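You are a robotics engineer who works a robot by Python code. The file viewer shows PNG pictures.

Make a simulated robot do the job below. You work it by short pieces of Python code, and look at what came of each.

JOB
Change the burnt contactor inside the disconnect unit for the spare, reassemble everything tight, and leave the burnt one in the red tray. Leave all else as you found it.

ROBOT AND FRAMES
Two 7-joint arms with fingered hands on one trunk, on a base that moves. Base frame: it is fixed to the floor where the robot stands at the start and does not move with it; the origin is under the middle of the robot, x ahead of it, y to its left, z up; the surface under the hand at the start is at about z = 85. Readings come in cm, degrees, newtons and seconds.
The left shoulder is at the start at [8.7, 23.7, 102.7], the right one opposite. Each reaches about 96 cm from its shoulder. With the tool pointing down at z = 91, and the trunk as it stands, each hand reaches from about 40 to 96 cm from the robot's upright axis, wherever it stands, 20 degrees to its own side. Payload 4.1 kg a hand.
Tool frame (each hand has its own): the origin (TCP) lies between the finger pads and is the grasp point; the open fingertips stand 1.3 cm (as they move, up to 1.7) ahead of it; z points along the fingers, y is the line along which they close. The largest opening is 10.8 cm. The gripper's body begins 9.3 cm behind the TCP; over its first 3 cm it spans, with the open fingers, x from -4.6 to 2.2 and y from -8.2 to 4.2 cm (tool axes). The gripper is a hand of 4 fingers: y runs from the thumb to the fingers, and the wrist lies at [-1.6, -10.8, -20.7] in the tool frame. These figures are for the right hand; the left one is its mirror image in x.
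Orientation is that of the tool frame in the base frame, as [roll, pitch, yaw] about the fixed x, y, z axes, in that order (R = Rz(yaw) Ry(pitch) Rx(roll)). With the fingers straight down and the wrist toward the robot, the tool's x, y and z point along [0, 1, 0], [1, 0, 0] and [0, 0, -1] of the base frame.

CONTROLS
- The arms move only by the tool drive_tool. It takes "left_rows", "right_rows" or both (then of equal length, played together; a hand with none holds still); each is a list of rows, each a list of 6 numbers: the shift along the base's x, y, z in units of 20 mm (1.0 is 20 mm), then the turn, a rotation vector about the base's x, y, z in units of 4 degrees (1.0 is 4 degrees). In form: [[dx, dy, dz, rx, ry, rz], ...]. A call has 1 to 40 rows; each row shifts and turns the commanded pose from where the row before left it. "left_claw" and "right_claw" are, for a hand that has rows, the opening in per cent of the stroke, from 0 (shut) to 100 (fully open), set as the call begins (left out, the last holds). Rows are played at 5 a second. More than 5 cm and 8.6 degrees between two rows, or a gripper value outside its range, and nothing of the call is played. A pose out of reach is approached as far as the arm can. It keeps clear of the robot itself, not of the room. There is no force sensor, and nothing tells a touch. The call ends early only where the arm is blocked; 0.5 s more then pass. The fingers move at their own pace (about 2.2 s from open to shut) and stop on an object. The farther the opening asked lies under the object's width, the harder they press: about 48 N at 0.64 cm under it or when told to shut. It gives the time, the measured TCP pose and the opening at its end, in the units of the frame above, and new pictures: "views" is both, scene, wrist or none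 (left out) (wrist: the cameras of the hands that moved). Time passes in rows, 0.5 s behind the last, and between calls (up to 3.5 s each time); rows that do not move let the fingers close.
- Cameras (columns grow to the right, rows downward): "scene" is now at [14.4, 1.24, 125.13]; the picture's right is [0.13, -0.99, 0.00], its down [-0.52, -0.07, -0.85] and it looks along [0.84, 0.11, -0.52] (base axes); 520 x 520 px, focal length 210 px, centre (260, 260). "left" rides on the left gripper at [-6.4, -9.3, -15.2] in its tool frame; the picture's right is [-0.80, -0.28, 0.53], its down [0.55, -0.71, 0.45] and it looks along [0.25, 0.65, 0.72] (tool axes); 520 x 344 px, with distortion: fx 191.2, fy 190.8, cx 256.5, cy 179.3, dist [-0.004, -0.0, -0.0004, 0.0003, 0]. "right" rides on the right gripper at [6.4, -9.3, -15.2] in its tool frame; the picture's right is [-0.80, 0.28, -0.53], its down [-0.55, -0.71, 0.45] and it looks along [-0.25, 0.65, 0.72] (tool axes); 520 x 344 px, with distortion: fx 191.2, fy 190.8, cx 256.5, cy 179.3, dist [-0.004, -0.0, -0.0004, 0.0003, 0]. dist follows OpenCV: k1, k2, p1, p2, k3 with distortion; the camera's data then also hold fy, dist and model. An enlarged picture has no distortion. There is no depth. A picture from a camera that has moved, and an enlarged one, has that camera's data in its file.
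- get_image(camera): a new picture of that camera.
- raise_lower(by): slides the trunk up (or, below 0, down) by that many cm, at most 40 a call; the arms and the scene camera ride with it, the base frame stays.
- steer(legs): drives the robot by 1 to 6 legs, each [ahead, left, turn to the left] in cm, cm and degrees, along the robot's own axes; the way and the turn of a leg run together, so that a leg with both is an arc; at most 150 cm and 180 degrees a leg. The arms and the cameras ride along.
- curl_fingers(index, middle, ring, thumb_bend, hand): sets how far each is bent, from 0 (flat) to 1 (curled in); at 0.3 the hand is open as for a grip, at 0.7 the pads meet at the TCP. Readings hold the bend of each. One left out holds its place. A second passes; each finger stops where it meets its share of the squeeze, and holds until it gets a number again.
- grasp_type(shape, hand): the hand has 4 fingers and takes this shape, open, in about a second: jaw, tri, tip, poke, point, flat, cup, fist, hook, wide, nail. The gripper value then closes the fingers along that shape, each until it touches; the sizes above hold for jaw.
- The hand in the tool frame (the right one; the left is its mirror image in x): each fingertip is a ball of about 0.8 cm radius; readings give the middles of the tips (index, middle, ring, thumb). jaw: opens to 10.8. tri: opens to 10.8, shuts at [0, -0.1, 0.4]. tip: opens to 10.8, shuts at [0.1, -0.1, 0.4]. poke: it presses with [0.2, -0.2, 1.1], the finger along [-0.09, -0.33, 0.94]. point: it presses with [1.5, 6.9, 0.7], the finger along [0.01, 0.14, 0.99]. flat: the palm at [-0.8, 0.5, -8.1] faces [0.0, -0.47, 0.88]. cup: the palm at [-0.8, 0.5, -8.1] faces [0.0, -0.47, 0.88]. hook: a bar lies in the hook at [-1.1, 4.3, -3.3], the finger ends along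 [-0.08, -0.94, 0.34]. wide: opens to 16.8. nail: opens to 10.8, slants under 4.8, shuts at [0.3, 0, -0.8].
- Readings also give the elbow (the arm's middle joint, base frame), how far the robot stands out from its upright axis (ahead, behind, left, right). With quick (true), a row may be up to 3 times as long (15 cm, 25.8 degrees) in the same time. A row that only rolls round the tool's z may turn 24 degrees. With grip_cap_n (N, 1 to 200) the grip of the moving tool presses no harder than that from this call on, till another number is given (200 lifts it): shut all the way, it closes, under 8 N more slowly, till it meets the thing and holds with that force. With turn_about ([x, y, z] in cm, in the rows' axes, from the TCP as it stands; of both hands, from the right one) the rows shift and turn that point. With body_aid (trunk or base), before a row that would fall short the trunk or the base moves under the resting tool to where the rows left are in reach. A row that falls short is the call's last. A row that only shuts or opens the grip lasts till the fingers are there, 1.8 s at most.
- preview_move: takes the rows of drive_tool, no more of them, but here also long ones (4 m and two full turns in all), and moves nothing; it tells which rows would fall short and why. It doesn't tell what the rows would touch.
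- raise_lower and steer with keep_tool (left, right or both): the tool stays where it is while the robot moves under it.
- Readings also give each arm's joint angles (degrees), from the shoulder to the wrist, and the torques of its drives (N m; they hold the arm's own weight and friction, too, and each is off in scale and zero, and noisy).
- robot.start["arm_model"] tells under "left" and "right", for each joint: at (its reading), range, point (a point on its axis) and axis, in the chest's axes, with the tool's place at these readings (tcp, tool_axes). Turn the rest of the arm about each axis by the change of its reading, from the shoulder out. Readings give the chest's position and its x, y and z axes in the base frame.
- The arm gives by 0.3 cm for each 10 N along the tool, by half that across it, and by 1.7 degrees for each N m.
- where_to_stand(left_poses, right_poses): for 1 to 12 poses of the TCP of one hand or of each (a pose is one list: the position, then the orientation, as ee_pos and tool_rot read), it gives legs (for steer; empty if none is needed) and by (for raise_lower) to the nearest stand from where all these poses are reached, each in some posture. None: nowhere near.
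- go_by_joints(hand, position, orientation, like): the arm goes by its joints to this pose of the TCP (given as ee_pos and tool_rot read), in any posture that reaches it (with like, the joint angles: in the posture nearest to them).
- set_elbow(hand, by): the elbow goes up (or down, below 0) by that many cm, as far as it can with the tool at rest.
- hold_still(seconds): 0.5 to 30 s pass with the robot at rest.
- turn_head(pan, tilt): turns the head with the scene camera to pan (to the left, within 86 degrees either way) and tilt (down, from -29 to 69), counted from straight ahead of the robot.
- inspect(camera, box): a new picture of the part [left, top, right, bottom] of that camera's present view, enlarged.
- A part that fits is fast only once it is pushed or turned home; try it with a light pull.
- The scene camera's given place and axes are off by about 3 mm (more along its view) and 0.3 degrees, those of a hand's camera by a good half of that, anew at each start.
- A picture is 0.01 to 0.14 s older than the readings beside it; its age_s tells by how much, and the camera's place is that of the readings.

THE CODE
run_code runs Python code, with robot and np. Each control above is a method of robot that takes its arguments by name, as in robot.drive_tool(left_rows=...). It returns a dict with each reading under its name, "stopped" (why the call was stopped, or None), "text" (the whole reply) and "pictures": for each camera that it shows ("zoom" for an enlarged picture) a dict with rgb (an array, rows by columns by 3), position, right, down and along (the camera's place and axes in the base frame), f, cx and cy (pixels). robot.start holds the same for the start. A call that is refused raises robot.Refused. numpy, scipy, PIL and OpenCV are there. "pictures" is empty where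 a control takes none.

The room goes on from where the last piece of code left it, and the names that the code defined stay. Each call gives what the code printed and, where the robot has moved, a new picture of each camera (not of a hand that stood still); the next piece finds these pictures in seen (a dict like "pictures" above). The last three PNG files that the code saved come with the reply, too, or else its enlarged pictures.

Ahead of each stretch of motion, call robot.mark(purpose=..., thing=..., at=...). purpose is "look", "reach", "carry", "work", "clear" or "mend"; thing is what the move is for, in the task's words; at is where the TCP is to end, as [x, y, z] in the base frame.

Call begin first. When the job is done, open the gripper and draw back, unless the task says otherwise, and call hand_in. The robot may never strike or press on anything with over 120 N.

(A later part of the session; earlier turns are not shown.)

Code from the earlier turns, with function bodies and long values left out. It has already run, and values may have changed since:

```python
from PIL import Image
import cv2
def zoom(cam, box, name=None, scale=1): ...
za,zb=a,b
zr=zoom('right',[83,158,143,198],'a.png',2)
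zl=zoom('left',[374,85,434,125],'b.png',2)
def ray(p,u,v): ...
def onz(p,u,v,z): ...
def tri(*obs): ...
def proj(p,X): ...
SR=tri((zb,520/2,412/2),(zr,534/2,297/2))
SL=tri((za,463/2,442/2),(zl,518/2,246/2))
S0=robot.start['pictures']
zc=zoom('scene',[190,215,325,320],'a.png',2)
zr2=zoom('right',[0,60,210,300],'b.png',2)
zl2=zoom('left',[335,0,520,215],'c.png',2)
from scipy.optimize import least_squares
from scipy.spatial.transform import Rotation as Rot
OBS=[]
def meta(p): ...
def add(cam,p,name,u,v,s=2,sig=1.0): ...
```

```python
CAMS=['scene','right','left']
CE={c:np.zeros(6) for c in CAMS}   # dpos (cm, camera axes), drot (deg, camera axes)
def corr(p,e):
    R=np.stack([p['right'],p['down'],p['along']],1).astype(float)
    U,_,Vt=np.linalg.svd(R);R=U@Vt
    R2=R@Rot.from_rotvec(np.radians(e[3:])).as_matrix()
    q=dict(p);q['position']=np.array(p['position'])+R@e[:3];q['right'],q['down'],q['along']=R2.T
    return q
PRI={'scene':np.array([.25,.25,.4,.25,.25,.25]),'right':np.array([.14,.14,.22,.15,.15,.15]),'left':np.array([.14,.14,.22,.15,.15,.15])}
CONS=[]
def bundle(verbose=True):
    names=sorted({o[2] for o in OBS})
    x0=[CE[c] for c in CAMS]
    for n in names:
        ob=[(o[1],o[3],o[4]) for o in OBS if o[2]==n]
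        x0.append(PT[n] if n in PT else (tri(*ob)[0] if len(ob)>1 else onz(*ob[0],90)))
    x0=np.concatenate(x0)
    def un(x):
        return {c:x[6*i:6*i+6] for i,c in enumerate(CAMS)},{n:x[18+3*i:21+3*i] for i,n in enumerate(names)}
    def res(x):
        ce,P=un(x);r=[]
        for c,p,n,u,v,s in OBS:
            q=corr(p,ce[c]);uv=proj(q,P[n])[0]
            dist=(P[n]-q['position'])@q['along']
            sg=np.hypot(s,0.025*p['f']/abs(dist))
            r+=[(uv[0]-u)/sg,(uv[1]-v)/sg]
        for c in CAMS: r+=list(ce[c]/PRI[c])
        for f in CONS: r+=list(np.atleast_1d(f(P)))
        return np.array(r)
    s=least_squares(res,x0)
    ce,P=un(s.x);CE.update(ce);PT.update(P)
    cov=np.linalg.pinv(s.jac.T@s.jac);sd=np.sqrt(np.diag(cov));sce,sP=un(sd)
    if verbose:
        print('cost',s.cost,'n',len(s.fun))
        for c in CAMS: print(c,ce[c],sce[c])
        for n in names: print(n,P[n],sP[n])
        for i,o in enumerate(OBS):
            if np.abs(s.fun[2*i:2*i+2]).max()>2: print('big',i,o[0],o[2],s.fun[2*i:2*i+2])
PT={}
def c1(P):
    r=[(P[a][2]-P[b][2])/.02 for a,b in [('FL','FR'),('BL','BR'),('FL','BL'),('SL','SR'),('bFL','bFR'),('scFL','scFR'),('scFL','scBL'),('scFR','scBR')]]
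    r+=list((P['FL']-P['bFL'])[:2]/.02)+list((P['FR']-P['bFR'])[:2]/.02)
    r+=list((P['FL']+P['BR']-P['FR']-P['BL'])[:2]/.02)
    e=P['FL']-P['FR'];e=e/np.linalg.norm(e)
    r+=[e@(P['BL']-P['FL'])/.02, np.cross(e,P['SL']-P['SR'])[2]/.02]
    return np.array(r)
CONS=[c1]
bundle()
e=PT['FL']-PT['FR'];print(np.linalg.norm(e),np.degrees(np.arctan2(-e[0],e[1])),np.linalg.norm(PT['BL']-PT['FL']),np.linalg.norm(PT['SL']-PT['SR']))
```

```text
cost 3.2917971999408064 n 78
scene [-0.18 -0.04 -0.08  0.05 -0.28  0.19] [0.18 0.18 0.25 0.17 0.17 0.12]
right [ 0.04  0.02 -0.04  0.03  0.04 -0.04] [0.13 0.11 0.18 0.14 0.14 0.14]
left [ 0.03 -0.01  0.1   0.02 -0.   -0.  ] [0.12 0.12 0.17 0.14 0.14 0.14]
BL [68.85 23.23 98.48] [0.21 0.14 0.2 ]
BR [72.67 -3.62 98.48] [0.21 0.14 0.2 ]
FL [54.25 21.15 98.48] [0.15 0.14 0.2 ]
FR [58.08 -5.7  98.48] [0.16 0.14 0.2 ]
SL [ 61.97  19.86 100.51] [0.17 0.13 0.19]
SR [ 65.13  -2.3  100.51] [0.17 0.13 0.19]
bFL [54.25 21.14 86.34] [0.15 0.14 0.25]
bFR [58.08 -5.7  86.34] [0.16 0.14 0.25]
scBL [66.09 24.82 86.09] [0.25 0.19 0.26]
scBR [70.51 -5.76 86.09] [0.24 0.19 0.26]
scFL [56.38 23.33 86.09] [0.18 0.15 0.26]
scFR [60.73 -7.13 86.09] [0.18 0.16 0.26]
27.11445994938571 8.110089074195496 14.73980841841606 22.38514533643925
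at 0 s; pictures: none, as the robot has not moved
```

```python
def C(cam,p): return corr(meta(p),CE[cam])
def Z(cam,p,u,v,z,s=2): return onz(C(cam,p),u/s,v/s,z)
O=(PT['SL']+PT['SR'])/2; TH=np.radians(8.11)
U=np.array([np.cos(TH),np.sin(TH),0]);V=np.array([-np.sin(TH),np.cos(TH),0]);W=np.array([0,0,1.])
def toU(X): X=np.array(X,float);return np.array([(X-O)@U,(X-O)@V,X[2]])
def fromU(u,v,z): return np.array([O[0],O[1],0])+u*U+v*V+z*W
cs=[(210,333),(260,217),(383,139),(535,116),(685,151),(790,227),(835,335),(798,445),(690,528),(535,561),(376,533),(252,450)]
for z in (100.0,100.1,100.2):
    P=np.array([Z('right',zr,u,v,z) for u,v in cs]);c=P.mean(0);print(z,c,np.linalg.norm(P-c,axis=1).mean(),np.degrees(np.arctan2(*(P-c)[:,1::-1].T)))
csl=[(275,303),(332,229),(441,166),(571,136),(692,148),(766,198),(774,279),(705,365),(587,431),(454,454),(342,435),(275,380)]
for z in (100.0,100.1,100.2):
    P=np.array([Z('left',zl,u,v,z) for u,v in csl]);c=P.mean(0);print(z,c,np.linalg.norm(P-c,axis=1).mean(),np.degrees(np.arctan2(*(P-c)[:,1::-1].T)))
def zat(cam,p,u,v,xy,s=2):
    o,d=ray(C(cam,p),u/s,v/s);t=(np.array(xy[:2])-o[:2])@d[:2]/(d[:2]@d[:2]);return o+t*d
c=Z('left',zl,454,454,100.1);print('nut bottom',zat('left',zl,454,557,c))
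c=Z('right',zr,535,561,100.1);print('nut bottom',zat('right',zr,535,638,c))
print('stud flat dia',np.linalg.norm(Z('right',zr,471,297,100.5)-Z('right',zr,598,297,100.5)),'stud',np.linalg.norm(Z('right',zr,451,320,100.3)-Z('right',zr,620,320,100.3)),'hole',np.linalg.norm(Z('right',zr,430,330,100.1)-Z('right',zr,640,330,100.1)))
print('handle',toU(Z('scene',zc,394,377,98.48)),toU(Z('scene',zc,635,374,98.48)),toU(Z('left',zl2,775,226,98.48)),toU(Z('left',zl2,812,236,98.48)),toU(Z('right',zr2,125,276,98.48)),toU(Z('right',zr2,160,247,98.48)))
c=Z('scene',zc,514,376,98.48);print(zat('scene',zc,514,327,c))
print('base bottom',zat('scene',zc,520,820,fromU(-8.4,0,0)),toU(Z('scene',zc,100,803,86.34)),toU(Z('scene',zc,938,795,86.34)))
s=S0['scene']
for n,u,v in [('tFL',0,345),('tFR',520,337),('tBR',378,223),('tBL',131,226),('tL',0,328),('sheetL',133,252),('sheetR',242,250),('spare',360,261),('trayFL',335,234),('trayFR',368,233)]:
    print(n,Z('scene',s,u,v,85.1,1),toU(Z('scene',s,u,v,85.1,1)))
for n in ['FL','FR','BL','BR']:print(n,toU(PT[n]))
```

```text
100.0 [ 65.15  -2.29 100.  ] 1.4990213914904826 [ 128.32   97.75   67.48   38.26    7.9   -21.31  -52.09  -82.58 -112.45 -142.14 -171.63  158.24]
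100.1 [ 65.11  -2.33 100.1 ] 1.492210611425288 [ 128.32   97.75   67.48   38.26    7.9   -21.31  -52.09  -82.58 -112.45 -142.14 -171.63  158.24]
100.2 [ 65.07  -2.36 100.2 ] 1.485399831360094 [ 128.32   97.75   67.48   38.26    7.9   -21.31  -52.09  -82.58 -112.45 -142.14 -171.63  158.24]
100.0 [ 62.02  19.84 100.  ] 1.5002314070517826 [  37.94    9.37  -21.42  -51.66  -82.06 -110.82 -141.06 -171.82  157.72  128.41   98.86   68.34]
100.1 [ 61.95  19.9  100.1 ] 1.4937403262964057 [  37.94    9.37  -21.42  -51.66  -82.06 -110.82 -141.06 -171.82  157.72  128.41   98.86   68.34]
100.2 [ 61.87  19.96 100.2 ] 1.487249245541027 [  37.94    9.37  -21.42  -51.66  -82.06 -110.82 -141.06 -171.82  157.72  128.41   98.86   68.34]
nut bottom [61.02 21.06 99.  ]
nut bottom [63.93 -3.24 98.94]
stud flat dia 0.6001617533539273 stud 0.8040488764152806 hole 1.0070087331021527
handle [-0.51  4.18 98.48] [-0.48 -4.18 98.48] [ 0.76  3.92 98.48] [-0.67  4.   98.48] [-0.61 -3.99 98.48] [ 0.79 -3.95 98.48]
[ 63.02   8.71 100.38]
base bottom [55.23  7.59 85.18] [-8.52 14.39 86.34] [ -8.65 -14.4   86.34]
tFL [36.39 62.64 85.1 ] [-19.29  57.15  85.1 ]
tFR [ 53.01 -52.91  85.1 ] [-19.13 -59.59  85.1 ]
tBR [121.99 -45.06  85.1 ] [ 50.26 -61.55  85.1 ]
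tBL [103.57  78.35  85.1 ] [49.44 63.23 85.1 ]
tL [40.44 68.23 85.1 ] [-14.48  62.11  85.1 ]
sheetL [79.01 60.25 85.1 ] [22.57 48.77 85.1 ]
sheetR [85.71 18.06 85.1 ] [23.26  6.06 85.1 ]
spare [ 82.71 -25.96  85.1 ] [ 14.07 -37.1   85.1 ]
trayFL [105.64 -21.08  85.1 ] [ 37.47 -35.5   85.1 ]
trayFR [108.55 -36.28  85.1 ] [ 38.2  -50.96  85.1 ]
FL [-7.46 13.55 98.48]
FR [ -7.46 -13.56  98.48]
BL [ 7.28 13.55 98.48]
BR [  7.28 -13.56  98.48]
at 0 s; pictures: none, as the robot has not moved
```

```python
AM=robot.start['arm_model']
def rpy(r): return Rot.from_euler('xyz',r,degrees=True)
def Rdown(yaw): return rpy([180,0,90+yaw])   # yaw 0: fingers down, wrist toward robot
def fk(h,q,full=False):
    m=AM[h];R=np.eye(3);t=np.zeros(3);axs=[];pts=[]
    for i in range(7):
        a=np.array(m['axis'][i]);a=a/np.linalg.norm(a);p=np.array(m['point'][i])
        axs.append(R@a);pts.append(R@p+t)
        Ri=Rot.from_rotvec(a*np.radians(q[i]-m['at'][i])).as_matrix()
        t=R@(p-Ri@p)+t;R=R@Ri
    T=np.array(m['tool_axes']).T
    P=R@np.array(m['tcp'])+t
    if full: return P,R@T,np.array(axs),np.array(pts)
    return P,R@T
def ik(h,P,Rm,q0,it=60,w=0.0):
    q=np.array(q0,float);lim=np.array(AM[h]['range']);lo,hi=lim[:,0]+3,lim[:,1]-3
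    mid=(lo+hi)/2;half=(hi-lo)/2
    for k in range(it):
        p,R,ax,pt=fk(h,q,True)
        e=np.r_[(P-p)/20,Rot.from_matrix(Rm@R.T).as_rotvec()]
        J=np.vstack([np.cross(ax,p-pt).T/20,ax.T])
        Jp=J.T@np.linalg.inv(J@J.T+1e-3*np.eye(6))
        g=-((q-mid)/half)**7*0.3
        dq=Jp@e+(np.eye(7)-Jp@J)@g*(1 if k<it-8 else 0)
        dq*=min(1,0.3/ (np.abs(dq).max()+1e-9))
        q=np.clip(q+np.degrees(dq),lo,hi)
    p,R=fk(h,q)
    return q,np.linalg.norm(P-p),np.degrees(np.linalg.norm(Rot.from_matrix(Rm@R.T).as_rotvec()))
def yawrange(h,Prel,q0):
    q,e,a=ik(h,Prel,Rdown(0).as_matrix(),q0,80)
    if e>.3: return None
    out=[]
    for sg in(-1,1):
        qq=q.copy();y=0
        while abs(y)<270:
            q2,e,a=ik(h,Prel,Rdown(y+sg*10).as_matrix(),qq,16)
            if e>.3 or a>1 or np.abs(q2-qq).max()>45:break
            qq=q2;y+=sg*10
        out.append(y)
    return out,q.round()
import time;t0=time.time()
for dz in (0,15,30):
  for dx in (0,12):
    ch=np.array([0.39+dx,0.04,101.82+dz])
    print(dz,dx,'R',yawrange('right',np.array([65.1,-2.3,100.3])-ch,AM['right']['at']),'L',yawrange('left',np.array([62,19.9,100.3])-ch,AM['left']['at']))
print(time.time()-t0)
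```

```text
0 0 R ([-100, 40], array([ 114.,   47.,  -89.,   87.,  -94.,   72., -113.])) L ([-150, 140], array([101.,  73., -79., 124.,  76., -76.,  77.]))
0 12 R ([-270, 50], array([121.,  52., -89., 108., -92.,  76., -96.])) L None
15 0 R ([-130, 40], array([ 103.,   43.,  -92.,   93., -108.,   66., -100.])) L ([-230, 120], array([ 76.,  68., -74., 128.,  53., -75.,  83.]))
15 12 R ([-270, 60], array([ 109.,   45.,  -94.,  115., -110.,   72.,  -80.])) L None
30 0 R ([-140, 40], array([  93.,   35.,  -99.,   91., -123.,   59.,  -90.])) L ([-230, 80], array([ 51.,  57., -67., 121.,  31., -75.,  79.]))
30 12 R ([-270, 140], array([  96.,   35., -101.,  113., -129.,   71.,  -69.])) L None
1.513000726699829
at 0 s; pictures: none, as the robot has not moved
```

```python
st=robot.start
p=np.array(st['right_ee_pos'])
d=(np.array([65.1,-2.3,100.3])-p)/2
for sg in(1,-1):
    r=robot.preview_move(right_rows=[[*d,0,0,0]]+[[0,0,0,0,0,sg*15/4]]*18)
    print(r['text']); 
print(r.keys())
zoom('right',[200,110,360,320],'a.png',2);zoom('scene',[335,175,395,240],'b.png',2);zoom('scene',[60,170,140,245],'c.png',2)
```

```text
right hand would fall short: row 5, 6, 7, 8, 9, 10, 11, 12, 13, 14, 15, 16, 17 (row 5: joint 7 at its end (1 is at the shoulder); short by 0.0 cm and 13.0 degrees; another posture of the arm reaches the last pose; with body_aid the robot looks for a place from which the rows are in reach)
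right fingertips at the last pose, as now bent (base frame): [[65.9, -8.4, 100.0], [64.0, -8.5, 100.0], [62.2, -8.5, 100.4], [64.3, 3.8, 100.2]]
right hand would fall short: row 10, 11, 12, 13, 14, 15, 16, 17, 18 (row 10: joint 3, 6 at its end (1 is at the shoulder); short by 0.2 cm and 16.0 degrees; another posture of the arm reaches the last pose; with body_aid the robot looks for a place from which the rows are in reach)
right fingertips at the last pose, as now bent (base frame): [[64.1, 3.8, 100.0], [66.0, 3.9, 100.0], [67.8, 3.9, 100.4], [65.7, -8.4, 100.2]]
dict_keys(['stopped', 'text', 'right hand would fall short', 'right fingertips at the last pose, as now bent (base frame)', 'pictures'])
at 0 s; pictures: scene, a.png, b.png, c.png
```

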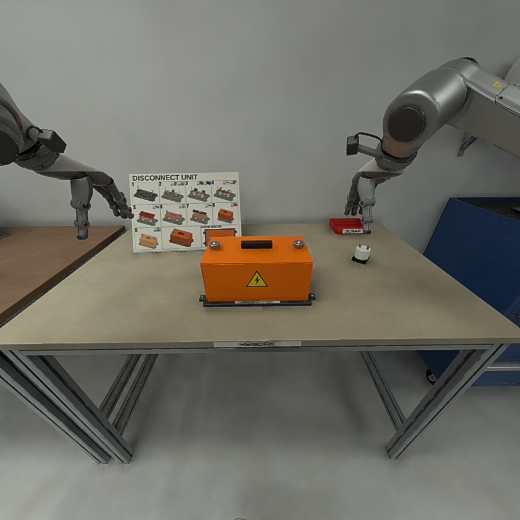

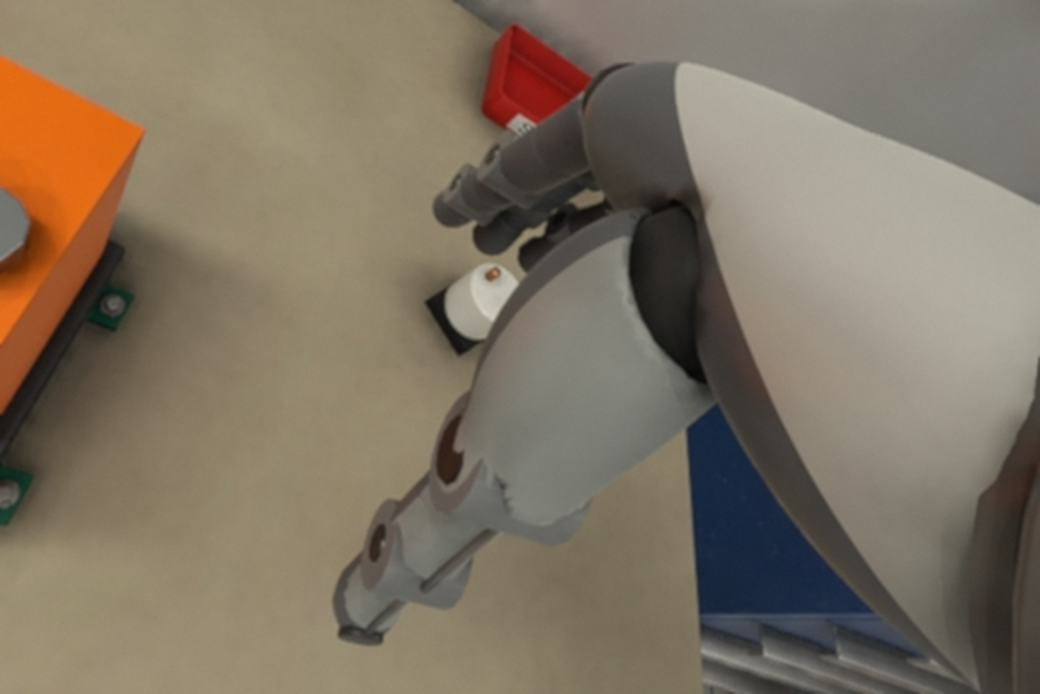

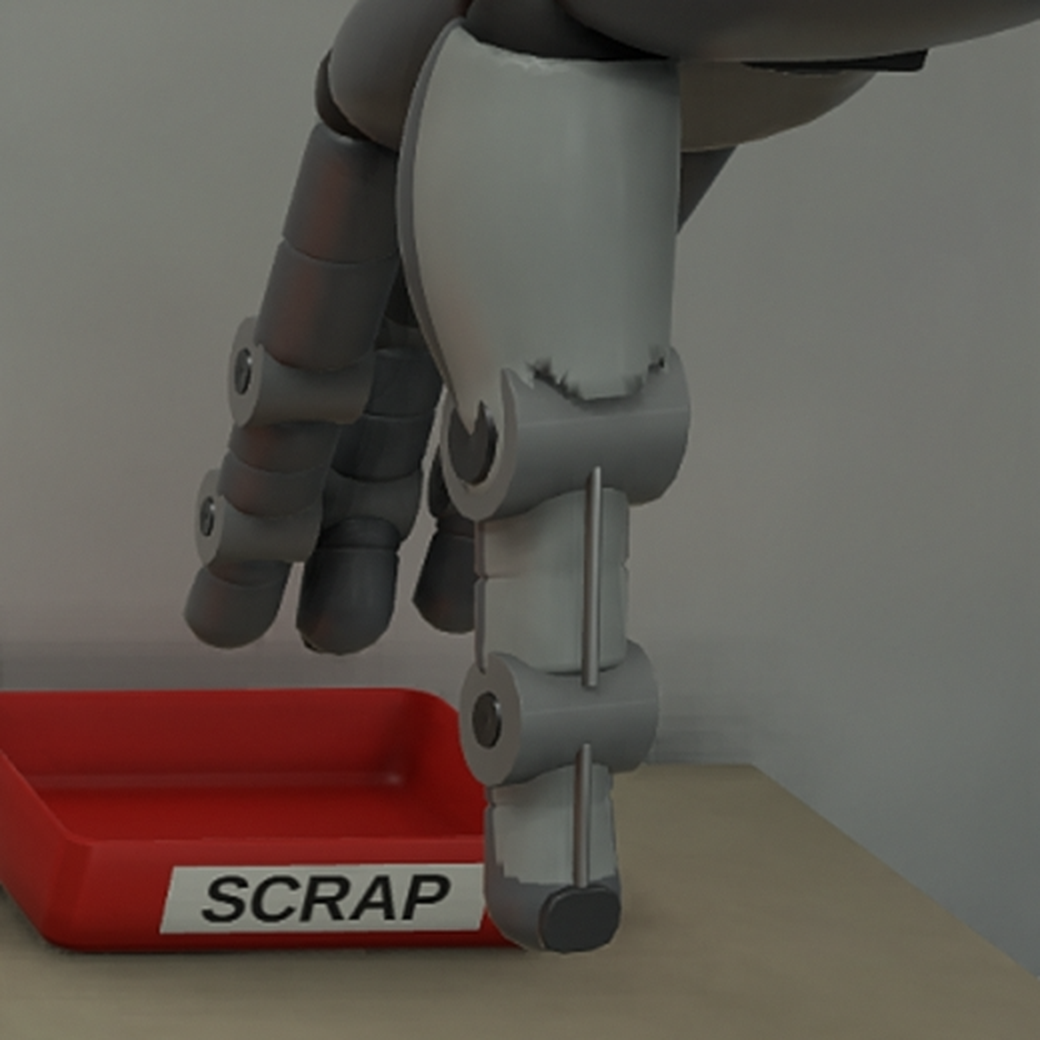

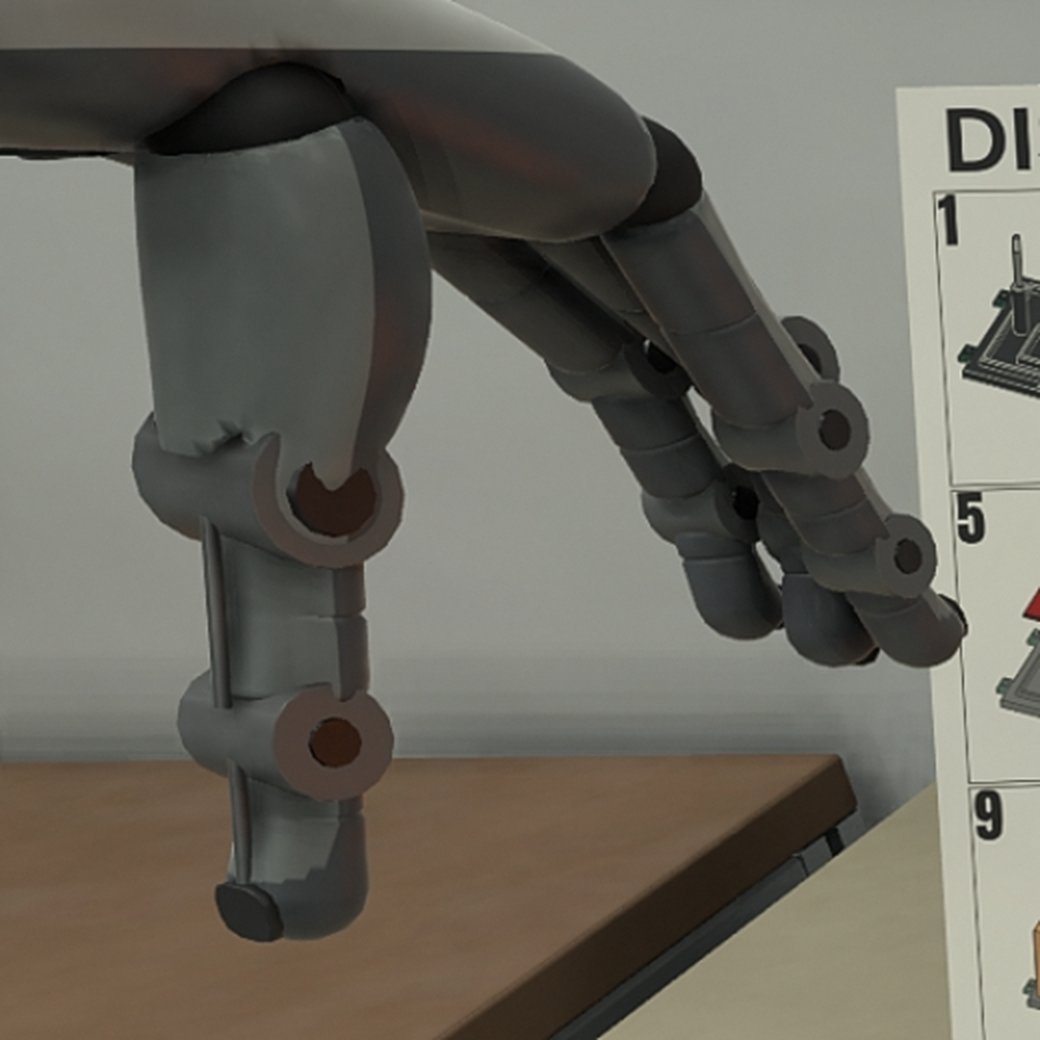

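```python
import re
ST=dict(robot.start)
def cur(h): return np.array(ST[h+'_ee_pos'],float), rpy(ST[h+'_tool_rot'])
def pvrows(h,poses):
    p,R=cur(h);rows=[]
    for P,Rn in poses:
        rows.append([*((np.array(P)-p)/2),*(np.degrees((Rn*R.inv()).as_rotvec())/4)]);p,R=np.array(P,float),Rn
    return [[float(x) for x in r] for r in rows]
def pv(h,poses):
    r=robot.preview_move(**{h+'_rows':pvrows(h,poses)})
    t=r['text'].split('\n')[0];m=re.search(r'fall short: row (\d+)',t)
    return (int(m.group(1)) if m else None),t
def yr(h,P):
    out=[]
    for sg in(-1,1):
        k,t=pv(h,[(P,Rdown(0))]+[(P,Rdown(sg*15*i)) for i in range(1,17)])
        m=re.search(r'\(row \d+: ([^;(]*)',t)
        out.append((sg*15*(k-2) if k else sg*240, m.group(1)[:28] if m else ''))
    return out
for dx,dy,dz in [(0,0,0),(0,0,15),(8,0,15),(8,6,15),(8,6,25),(14,6,15),(14,6,25)]:
    s=np.array([dx,dy,dz])
    print((dx,dy,dz),'R',yr('right',np.array([65.1,-2.3,100.3])-s),'L',yr('left',np.array([62,19.9,100.3])-s))
```

```text
(0, 0, 0) R [(-120, 'joint 3, 6 at its end '), (45, 'joint 7 at its end ')] L [(-210, 'joint 6, 7 at its end '), (150, 'joint 3, 5, 7 at its end ')]
(0, 0, 15) R [(-240, ''), (45, 'joint 7 at its end ')] L [(-240, ''), (135, 'joint 3, 7 at its end ')]
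(8, 0, 15) R [(-240, ''), (60, 'joint 7 at its end ')] L [(-240, ''), (135, 'joint 3, 7 at its end ')]
(8, 6, 15) R [(-240, ''), (45, 'joint 7 at its end ')] L [(-240, ''), (135, 'joint 3, 5, 7 at its end ')]
(8, 6, 25) R [(-240, ''), (135, 'joint 3, 5 at its end ')] L [(-240, ''), (75, 'joint 6, 7 at its end ')]
(14, 6, 15) R [(-240, ''), (60, 'joint 7 at its end ')] L [(15, 'joint 4, 6 at its end '), (-15, 'joint 4, 6 at its end ')]
(14, 6, 25) R [(-240, ''), (150, 'joint 3, 5 at its end ')] L [(15, 'joint 4, 6 at its end '), (-15, 'joint 4, 6 at its end ')]
at 0 s; pictures: scene
```

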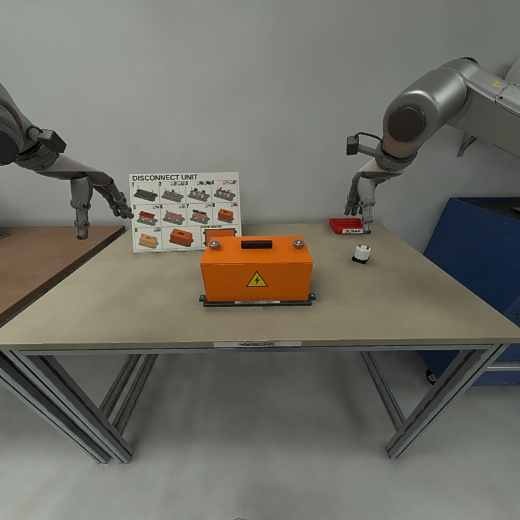

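```python
CMD={h:cur(h) for h in('left','right')}
LOG=[]
def upd(r):
    ST.update({k:v for k,v in r.items() if k!='pictures'})
    if r.get('stopped'): print('STOPPED:',r['stopped'])
    if 'short' in r['text']: print([l for l in r['text'].split('\n') if 'short' in l])
    return r
def yawof(R): m=R.as_matrix();return np.degrees(np.arctan2(m[1,1],m[0,1]))
def tips(h):
    p,R=cur(h);return p+R.apply(np.array(ST[h+'_fingertips']))
def show(h,t=False):
    p,R=cur(h);c,Rc=CMD[h]
    print(h,'t',ST['time_s'],'pos',p,'U',toU(p),'yaw %.1f'%yawof(R),'err',p-c,np.degrees((R*Rc.inv()).as_rotvec()),'w',ST[h+'_grip_width'])
    if t: print('  tips',np.array(ST[h+'_fingertips']).tolist(),'q',ST[h+'_joint angles'],'tq',ST[h+'_joint torques'])
def seg(p0,R0,p1,R1,step=3.5,astep=8.0,ease=True,rv=None):
    p0=np.array(p0,float);p1=np.array(p1,float)
    if rv is None: rv=(R1*R0.inv()).as_rotvec()
    n=max(np.linalg.norm(p1-p0)/step,np.degrees(np.linalg.norm(rv))/astep)
    if n<1e-4: return []
    if ease and n>2:
        n=int(np.ceil(n))+1;w=np.ones(n);w[0]=w[-1]=.5
    else:
        n=int(np.ceil(n-1e-6));w=np.ones(max(n,1))
    s=np.cumsum(w)/w.sum()
    return [(p0+(p1-p0)*t,Rot.from_rotvec(rv*t)*R0) for t in s]
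def torows(h,poses):
    p,R=CMD[h];rows=[]
    for P,Rn in poses:
        rows.append([float(x) for x in (*((P-p)/2),*(np.degrees((Rn*R.inv()).as_rotvec())/4))]);p,R=P,Rn
    return rows
def play(h,poses,claw=None,cap=None,views=None,**kw):
    r=None
    for i in range(0,len(poses),40):
        ps=poses[i:i+40];a={h+'_rows':torows(h,ps)};a.update(kw)
        if claw is not None and i==0:a[h+'_claw']=float(claw)
        if cap is not None and i==0:a['grip_cap_n']=cap
        if views:a['views']=views
        r=upd(robot.drive_tool(**a));CMD[h]=ps[-1]
        LOG.append((h,ST['time_s'],ps[-1][0].copy(),cur(h)[0],ST[h+'_grip_width']))
        if r.get('stopped') or 'short' in r['text']:
            print(r['text']);CMD[h]=cur(h);raise RuntimeError('stopped')
    return r
def path(h,wps,start=None):
    # wps: (pos, yaw or Rot or None, step)
    p,R=start or CMD[h];out=[]
    for w in wps:
        P=np.array(w[0],float);y=w[1] if len(w)>1 else None;stp=w[2] if len(w)>2 else 3.5
        R1=R if y is None else (y if isinstance(y,Rot) else Rdown(y))
        out+=seg(p,R,P,R1,stp,ease=(len(wps)==1));p,R=P,R1
    return out
def wait(h,n): return [CMD[h]]*n
def roll(h,deg,dz=0,astep=22.5):
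    p,R=CMD[h];return seg(p,R,p+[0,0,dz],None,astep=astep,rv=np.radians([0,0,deg]))
robot.mark(purpose='reach',thing='right thumb nut',at=[65.1,-2.3,104])
r=upd(robot.raise_lower(by=15,keep_tool='both'));print(r['text'])
r=upd(robot.grasp_type(shape='tri',hand='right'));show('right',1);show('left')
print(pv('right',[(np.array([65.13,-2.3,104]),Rdown(-80)),(np.array([65.13,-2.3,104]),Rdown(-157)),(np.array([65.13,-2.3,100.5]),Rdown(-157)),(np.array([65.13,-2.3,100.5]),Rdown(-60)),(np.array([65.13,-2.3,100.5]),Rdown(23))]))
```

```text
time_s: 2.9
left_ee_pos: [53.83, 40.84, 107.71]
left_tool_rot: [-179.7, 0.1, 90.1]
left_grip_width: 10.77
left_shape: jaw
left_bend: [0.3, 0.3, 0.3, 0.3]
left_fingertips: [[-0.89, 6.18, 0.37], [1.0, 6.18, 0.41], [2.74, 6.23, 0.02], [0.76, -6.11, 0.27]]
left_joint angles: [24.5, 83.1, -3.2, 132.4, 71.4, -84.5, 49.7]
left_joint torques: [11.66, 15.6, 9.25, -1.52, -1.21, 0.43, -0.01]
left_elbow: [17.23, 61.42, 114.97]
right_ee_pos: [65.57, -15.66, 106.7]
right_tool_rot: [-179.9, 0.2, 89.9]
right_grip_width: 10.75
right_shape: jaw
right_bend: [0.3, 0.3, 0.3, 0.3]
right_fingertips: [[0.86, 6.16, 0.37], [-1.0, 6.19, 0.46], [-2.75, 6.27, -0.08], [-0.72, -6.1, 0.21]]
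right_joint angles: [82.3, 59.1, -58.5, 99.3, -113.2, 82.3, -122.7]
right_joint torques: [21.33, 6.61, 11.52, -0.27, 0.3, -0.22, -0.34]
right_elbow: [39.26, -46.56, 123.46]
trunk travel left (down, up): [-67.5, 26.5]
robot x, y, heading: [-0.07, 0.03, -0.3]
stands out: [73.8, 28.9, 68.8, 53.9]
chest position: [0.5, 0.15, 116.88]
chest axes: [[1.0, 0.0, -0.0039], [0.0, 1.0, -0.0009], [0.0039, 0.0009, 1.0]]
head pan, tilt: [7.2, 31.4]
right t 3.8 pos [ 65.53 -15.61 106.73] U [ -1.48 -24.43 106.73] yaw -0.1 err [-0.05  0.    0.03] [-0.1  0.   0. ] w 10.56
  tips [[0.9, 6.11, 0.39], [-1.0, 6.19, 0.46], [-2.63, -0.83, -5.4], [-0.72, -6.1, 0.21]] q [82.4, 59.1, -58.5, 99.3, -113.1, 82.3, -122.7] tq [21.44, 5.9, 11.35, 0.16, 0.2, -0.41, -0.39]
left t 3.8 pos [ 53.82  40.85 107.76] U [ -5.1   33.12 107.76] yaw 0.1 err [ 0.14  0.27 -0.03] [-0.1 -0.  -0. ] w 10.77
(None, 'every row is in reach')
at 4 s; pictures: scene
```

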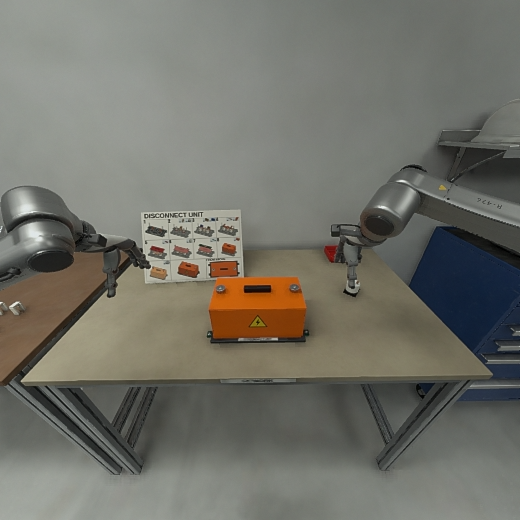

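```python
from PIL import ImageDraw
def campose(cam):
    r=robot.get_image(camera=cam);return r['pictures'][cam]
def look(cam,X,half,name=None,marks=(),lines=(),scale=2,base=None):
    b=base or campose(cam);q=C(cam,b)
    uv=proj(q,X)[0];d=(np.array(X)-q['position'])@q['along'];hp=half*b['f']/d
    H,Wd=b['rgb'].shape[:2];hy=hp*H/Wd
    l=int(round(uv[0]-hp));t=int(round(uv[1]-hy));w=int(round(2*hp));hh=int(round(2*hy))
    l=min(max(l,0),Wd-w);t=min(max(t,0),H-hh)
    p=robot.inspect(camera=cam,box=[max(l,0),max(t,0),min(l+w,Wd),min(t+hh,H)])['pictures']['zoom']
    p['cam']=cam
    if name: draw(p,name,marks,lines,scale)
    return p
def draw(p,name,marks=(),lines=(),scale=2,gam=1):
    a=p['rgb'] if gam==1 else (255*(p['rgb']/255.)**gam).astype(np.uint8)
    im=Image.fromarray(a);im=im.resize((im.width*scale,im.height*scale),Image.LANCZOS);d=ImageDraw.Draw(im);q=C(p['cam'],p)
    for m in marks:
        u,v=proj(q,m)[0]*scale;d.line([u-7,v,u+7,v],fill=(0,255,0));d.line([u,v-7,u,v+7],fill=(0,255,0))
    for L in lines:
        uv=proj(q,np.array(L))*scale;d.line([tuple(x) for x in uv],fill=(0,255,255))
    im.save(name)
def circ(c,r,z=None,n=36,a0=0):
    c=np.array(c,float);z=c[2] if z is None else z
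    a=np.radians(a0+np.arange(n+1)*360/n);return np.stack([c[0]+r*np.cos(a),c[1]+r*np.sin(a),np.full(n+1,z)],1)
s1=look('scene',PT['SR'],4,'a.png',[PT['SR']],[circ(PT['SR'],1.5,100.1,12,8.1)])
s2=look('scene',PT['SL'],4,'b.png',[PT['SL']],[circ(PT['SL'],1.5,100.1,12,8.1)])
s3=look('scene',fromU(0,0,93),19,'c.png',[PT[n] for n in ['FL','FR','BL','BR','bFL','bFR','scFL','scFR']])
```

```text
at 4 s; pictures: a.png, b.png, c.png
```

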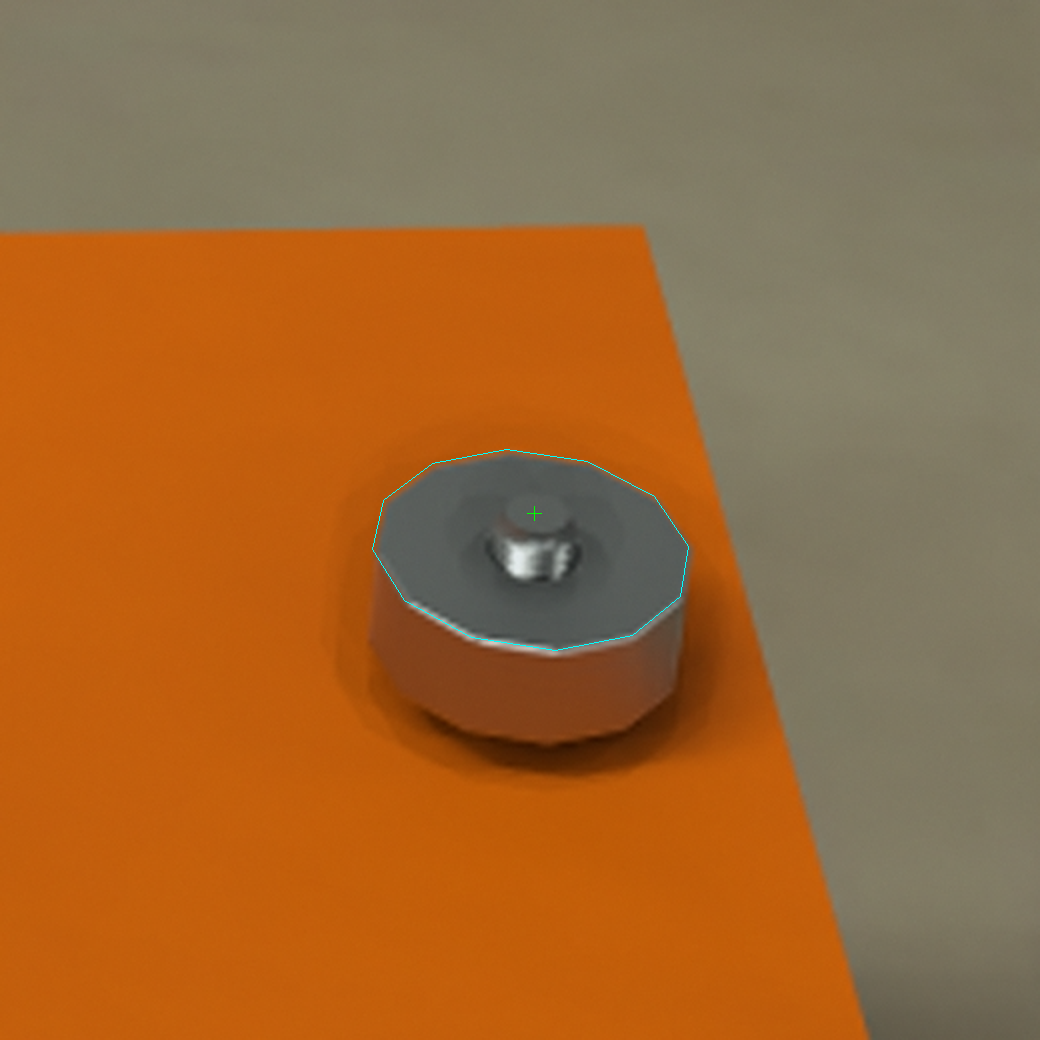

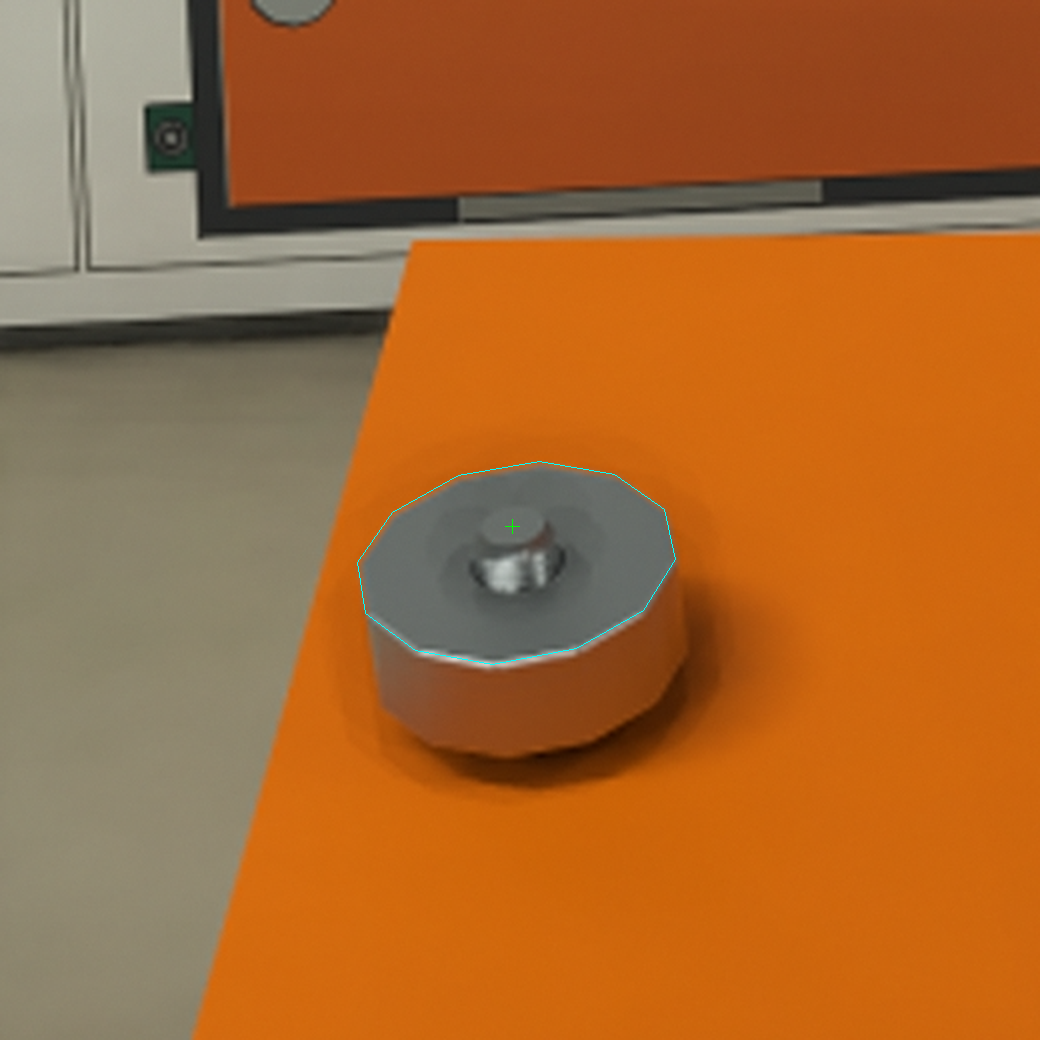

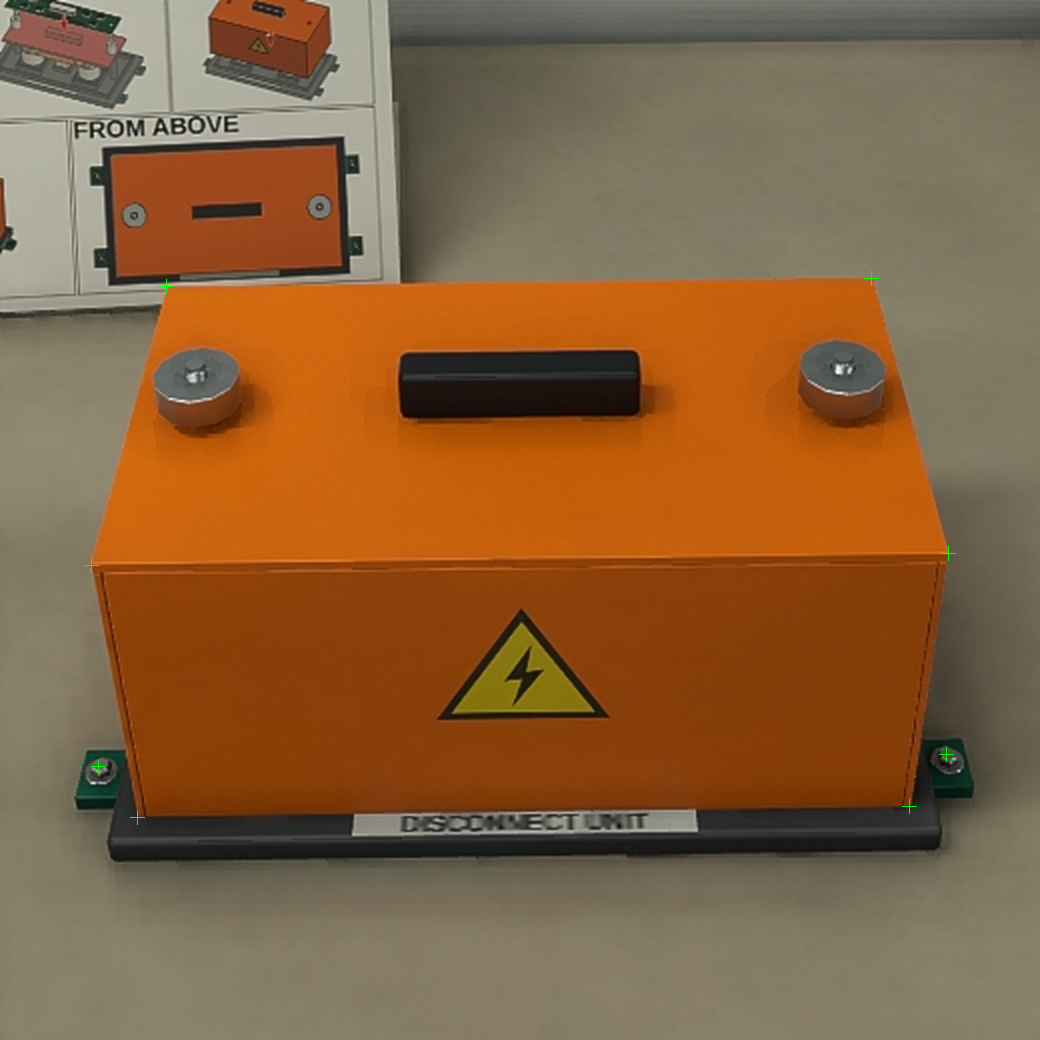

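```python
add('scene',s1,'SR',537,514,sig=2);add('scene',s2,'SL',514,526,sig=2)
for n,u,v in [('FL',92,565),('FR',947,553),('BL',168,287),('BR',873,279),('bFL',138,817),('bFR',910,806)]: add('scene',s3,n,u,v)
CMD['left']=cur('left')
play('right',path('right',[([65.13,-2.3,103.5],-157)]),claw=46);show('right',1)
h1=look('right',PT['SR'],4,'a.png',[PT['SR']]+list(tips('right')),[circ(PT['SR'],1.5,100.1,12,8.1)])
h2=look('right',PT['SR'],14,'b.png',[PT[n] for n in ['FR','BR']])
s1=look('scene',PT['SR']+[0,0,2],6,'c.png',list(tips('right')))
```

```text
right t 9.2 pos [ 64.93  -2.31 103.57] U [ -0.19 -11.18 103.57] yaw -156.8 err [-0.2  -0.01  0.07] [ 0.13 -0.05  0.2 ] w 4.93
  tips [[0.81, 3.2, 0.44], [-0.99, 3.26, 0.36], [-2.67, -0.78, -5.93], [-0.35, -3.24, 0.35]] q [111.9, 10.8, -145.7, 32.3, -14.7, 114.0, -2.7] tq [25.77, 9.62, 3.68, -5.7, 0.86, 0.92, -0.25]
at 9 s; pictures: scene, right, a.png, b.png, c.png
```

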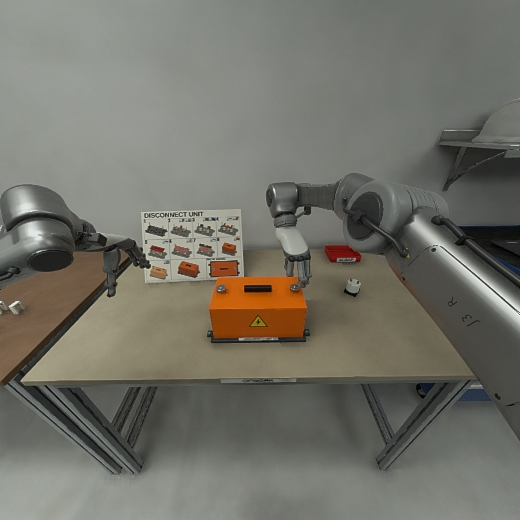

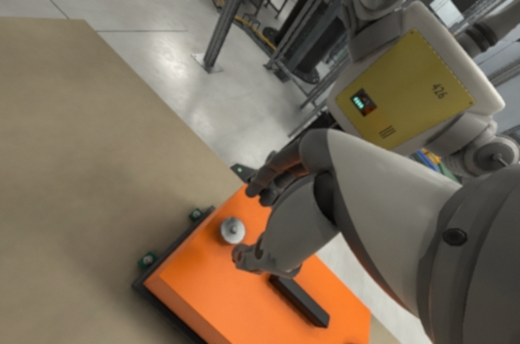

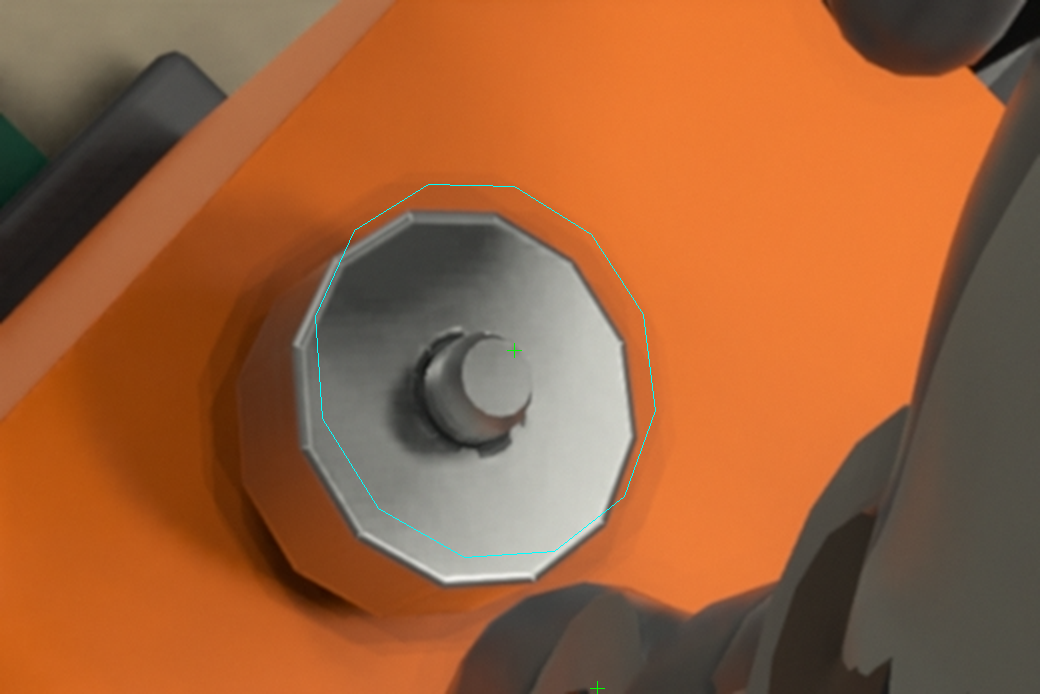

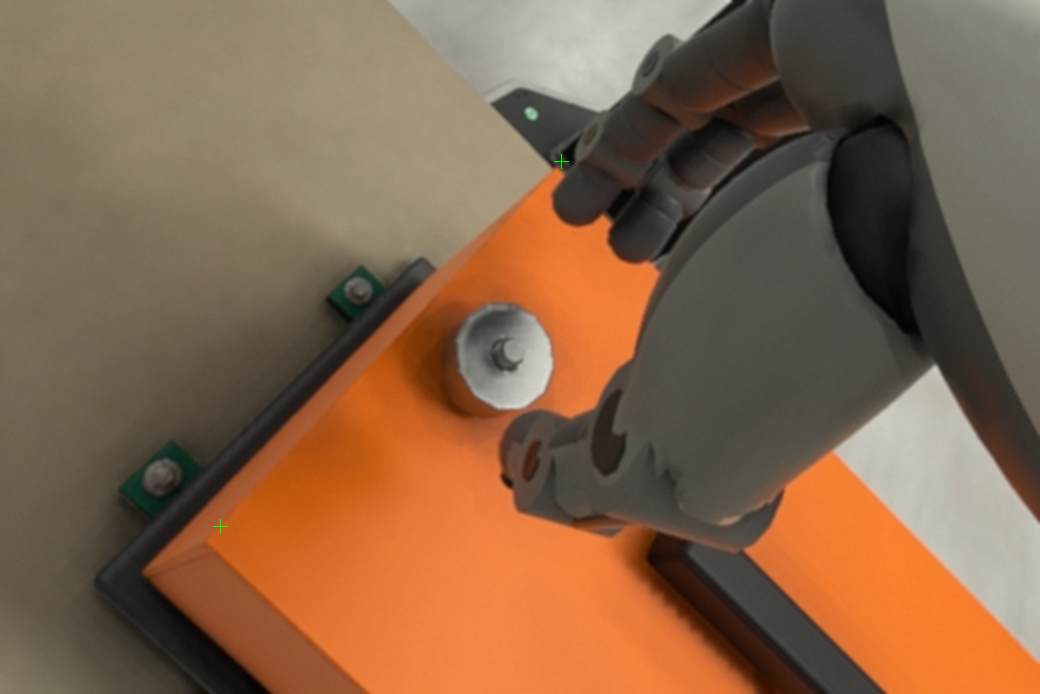

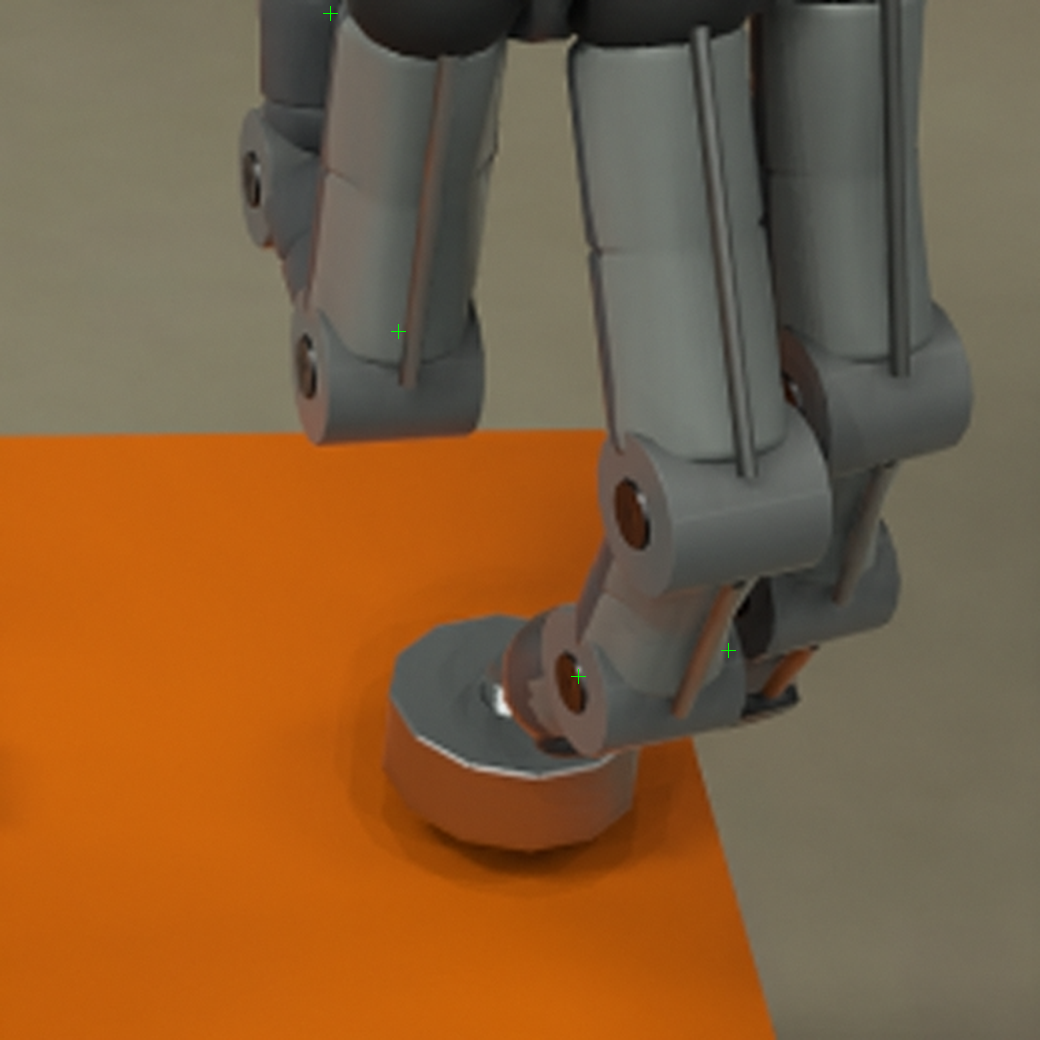

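```python
add('right',h1,'SR',497,376,sig=1.5)
for n,u,v in [('BR',208,542),('bBR',143,573),('scBR',161,477),('scFR',359,290)]: add('right',h2,n,u,v)
CONS=[c1,lambda P:np.r_[(P['BR']-P['bBR'])[:2]/.02,(P['bBR'][2]-P['bFR'][2])/.02]]
bundle()
p,R=cur('right');print(R.inv().apply(h1['position']-p))
q=ST['right_joint angles'];ch=np.array(ST['chest position']);ca=np.array(ST['chest axes']).T
print(ch+ca@fk('right',q)[0],p)
```

```text
cost 7.0681385501166005 n 107
scene [-0.07 -0.06 -0.03  0.09 -0.38  0.16] [0.15 0.16 0.15 0.12 0.14 0.1 ]
right [ 0.01 -0.04  0.1   0.13  0.17 -0.03] [0.08 0.07 0.13 0.12 0.12 0.12]
left [-0.01 -0.06  0.16  0.05 -0.05 -0.01] [0.11 0.11 0.14 0.13 0.13 0.13]
BL [69.02 23.25 98.44] [0.1  0.08 0.14]
BR [72.88 -3.62 98.44] [0.04 0.04 0.14]
FL [54.4  21.15 98.45] [0.08 0.08 0.14]
FR [58.26 -5.71 98.44] [0.04 0.04 0.14]
SL [ 62.08  19.88 100.51] [0.08 0.07 0.13]
SR [ 65.27  -2.32 100.51] [0.03 0.04 0.13]
bBR [72.88 -3.62 86.28] [0.04 0.04 0.15]
bFL [54.4  21.15 86.28] [0.08 0.08 0.15]
bFR [58.26 -5.72 86.28] [0.05 0.04 0.15]
scBL [66.28 24.83 86.  ] [0.18 0.15 0.16]
scBR [70.86 -5.8  86.  ] [0.06 0.07 0.16]
scFL [56.54 23.36 86.  ] [0.11 0.1  0.16]
scFR [60.97 -7.16 86.  ] [0.06 0.06 0.16]
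[  6.43  -9.4  -15.26]
[ 64.59  -2.45 103.86] [ 64.93  -2.31 103.57]
at 9 s; pictures: none, as the robot has not moved
```

```python
SRx=np.array([65.27,-2.32,0]);SLx=np.array([62.08,19.88,0])
robot.mark(purpose='reach',thing='right thumb nut',at=[65.27,-2.32,100.0])
play('right',path('right',[(SRx+[0,0,100.0],-157,1.2)]));show('right',1)
play('right',wait('right',1),claw=0,cap=30);show('right',1)
look('right',SRx+[0,0,100],4,'a.png',[PT['SR']]+list(tips('right')),[circ(PT['SR'],1.5,100.1,12,8.1)])
look('scene',PT['SR'],5,'b.png',list(tips('right')));
```

```text
right t 11.1 pos [ 65.01  -2.26 100.16] U [ -0.11 -11.14 100.16] yaw -156.7 err [-0.26  0.06  0.16] [0.09 0.04 0.3 ] w 4.93
  tips [[0.81, 3.2, 0.44], [-0.99, 3.26, 0.36], [-2.67, -0.78, -5.93], [-0.35, -3.24, 0.35]] q [108.2, 10.7, -140.8, 31.3, -19.8, 112.5, -1.0] tq [24.98, 8.96, 3.13, -5.79, 0.98, 0.96, -0.26]
right t 13.0 pos [ 65.12  -2.26 100.09] U [  0.   -11.15 100.09] yaw -156.9 err [-0.15  0.06  0.09] [0.01 0.22 0.1 ] w 1.89
  tips [[0.91, 1.76, 0.45], [-0.98, 1.5, 0.48], [-2.7, -0.8, -6.44], [-0.14, -2.0, 0.28]] q [108.1, 10.6, -140.9, 31.1, -19.7, 112.6, -1.0] tq [26.16, 10.29, 3.42, -5.95, 0.66, 1.18, -0.25]
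at 13 s; pictures: scene, right, a.png, b.png
```

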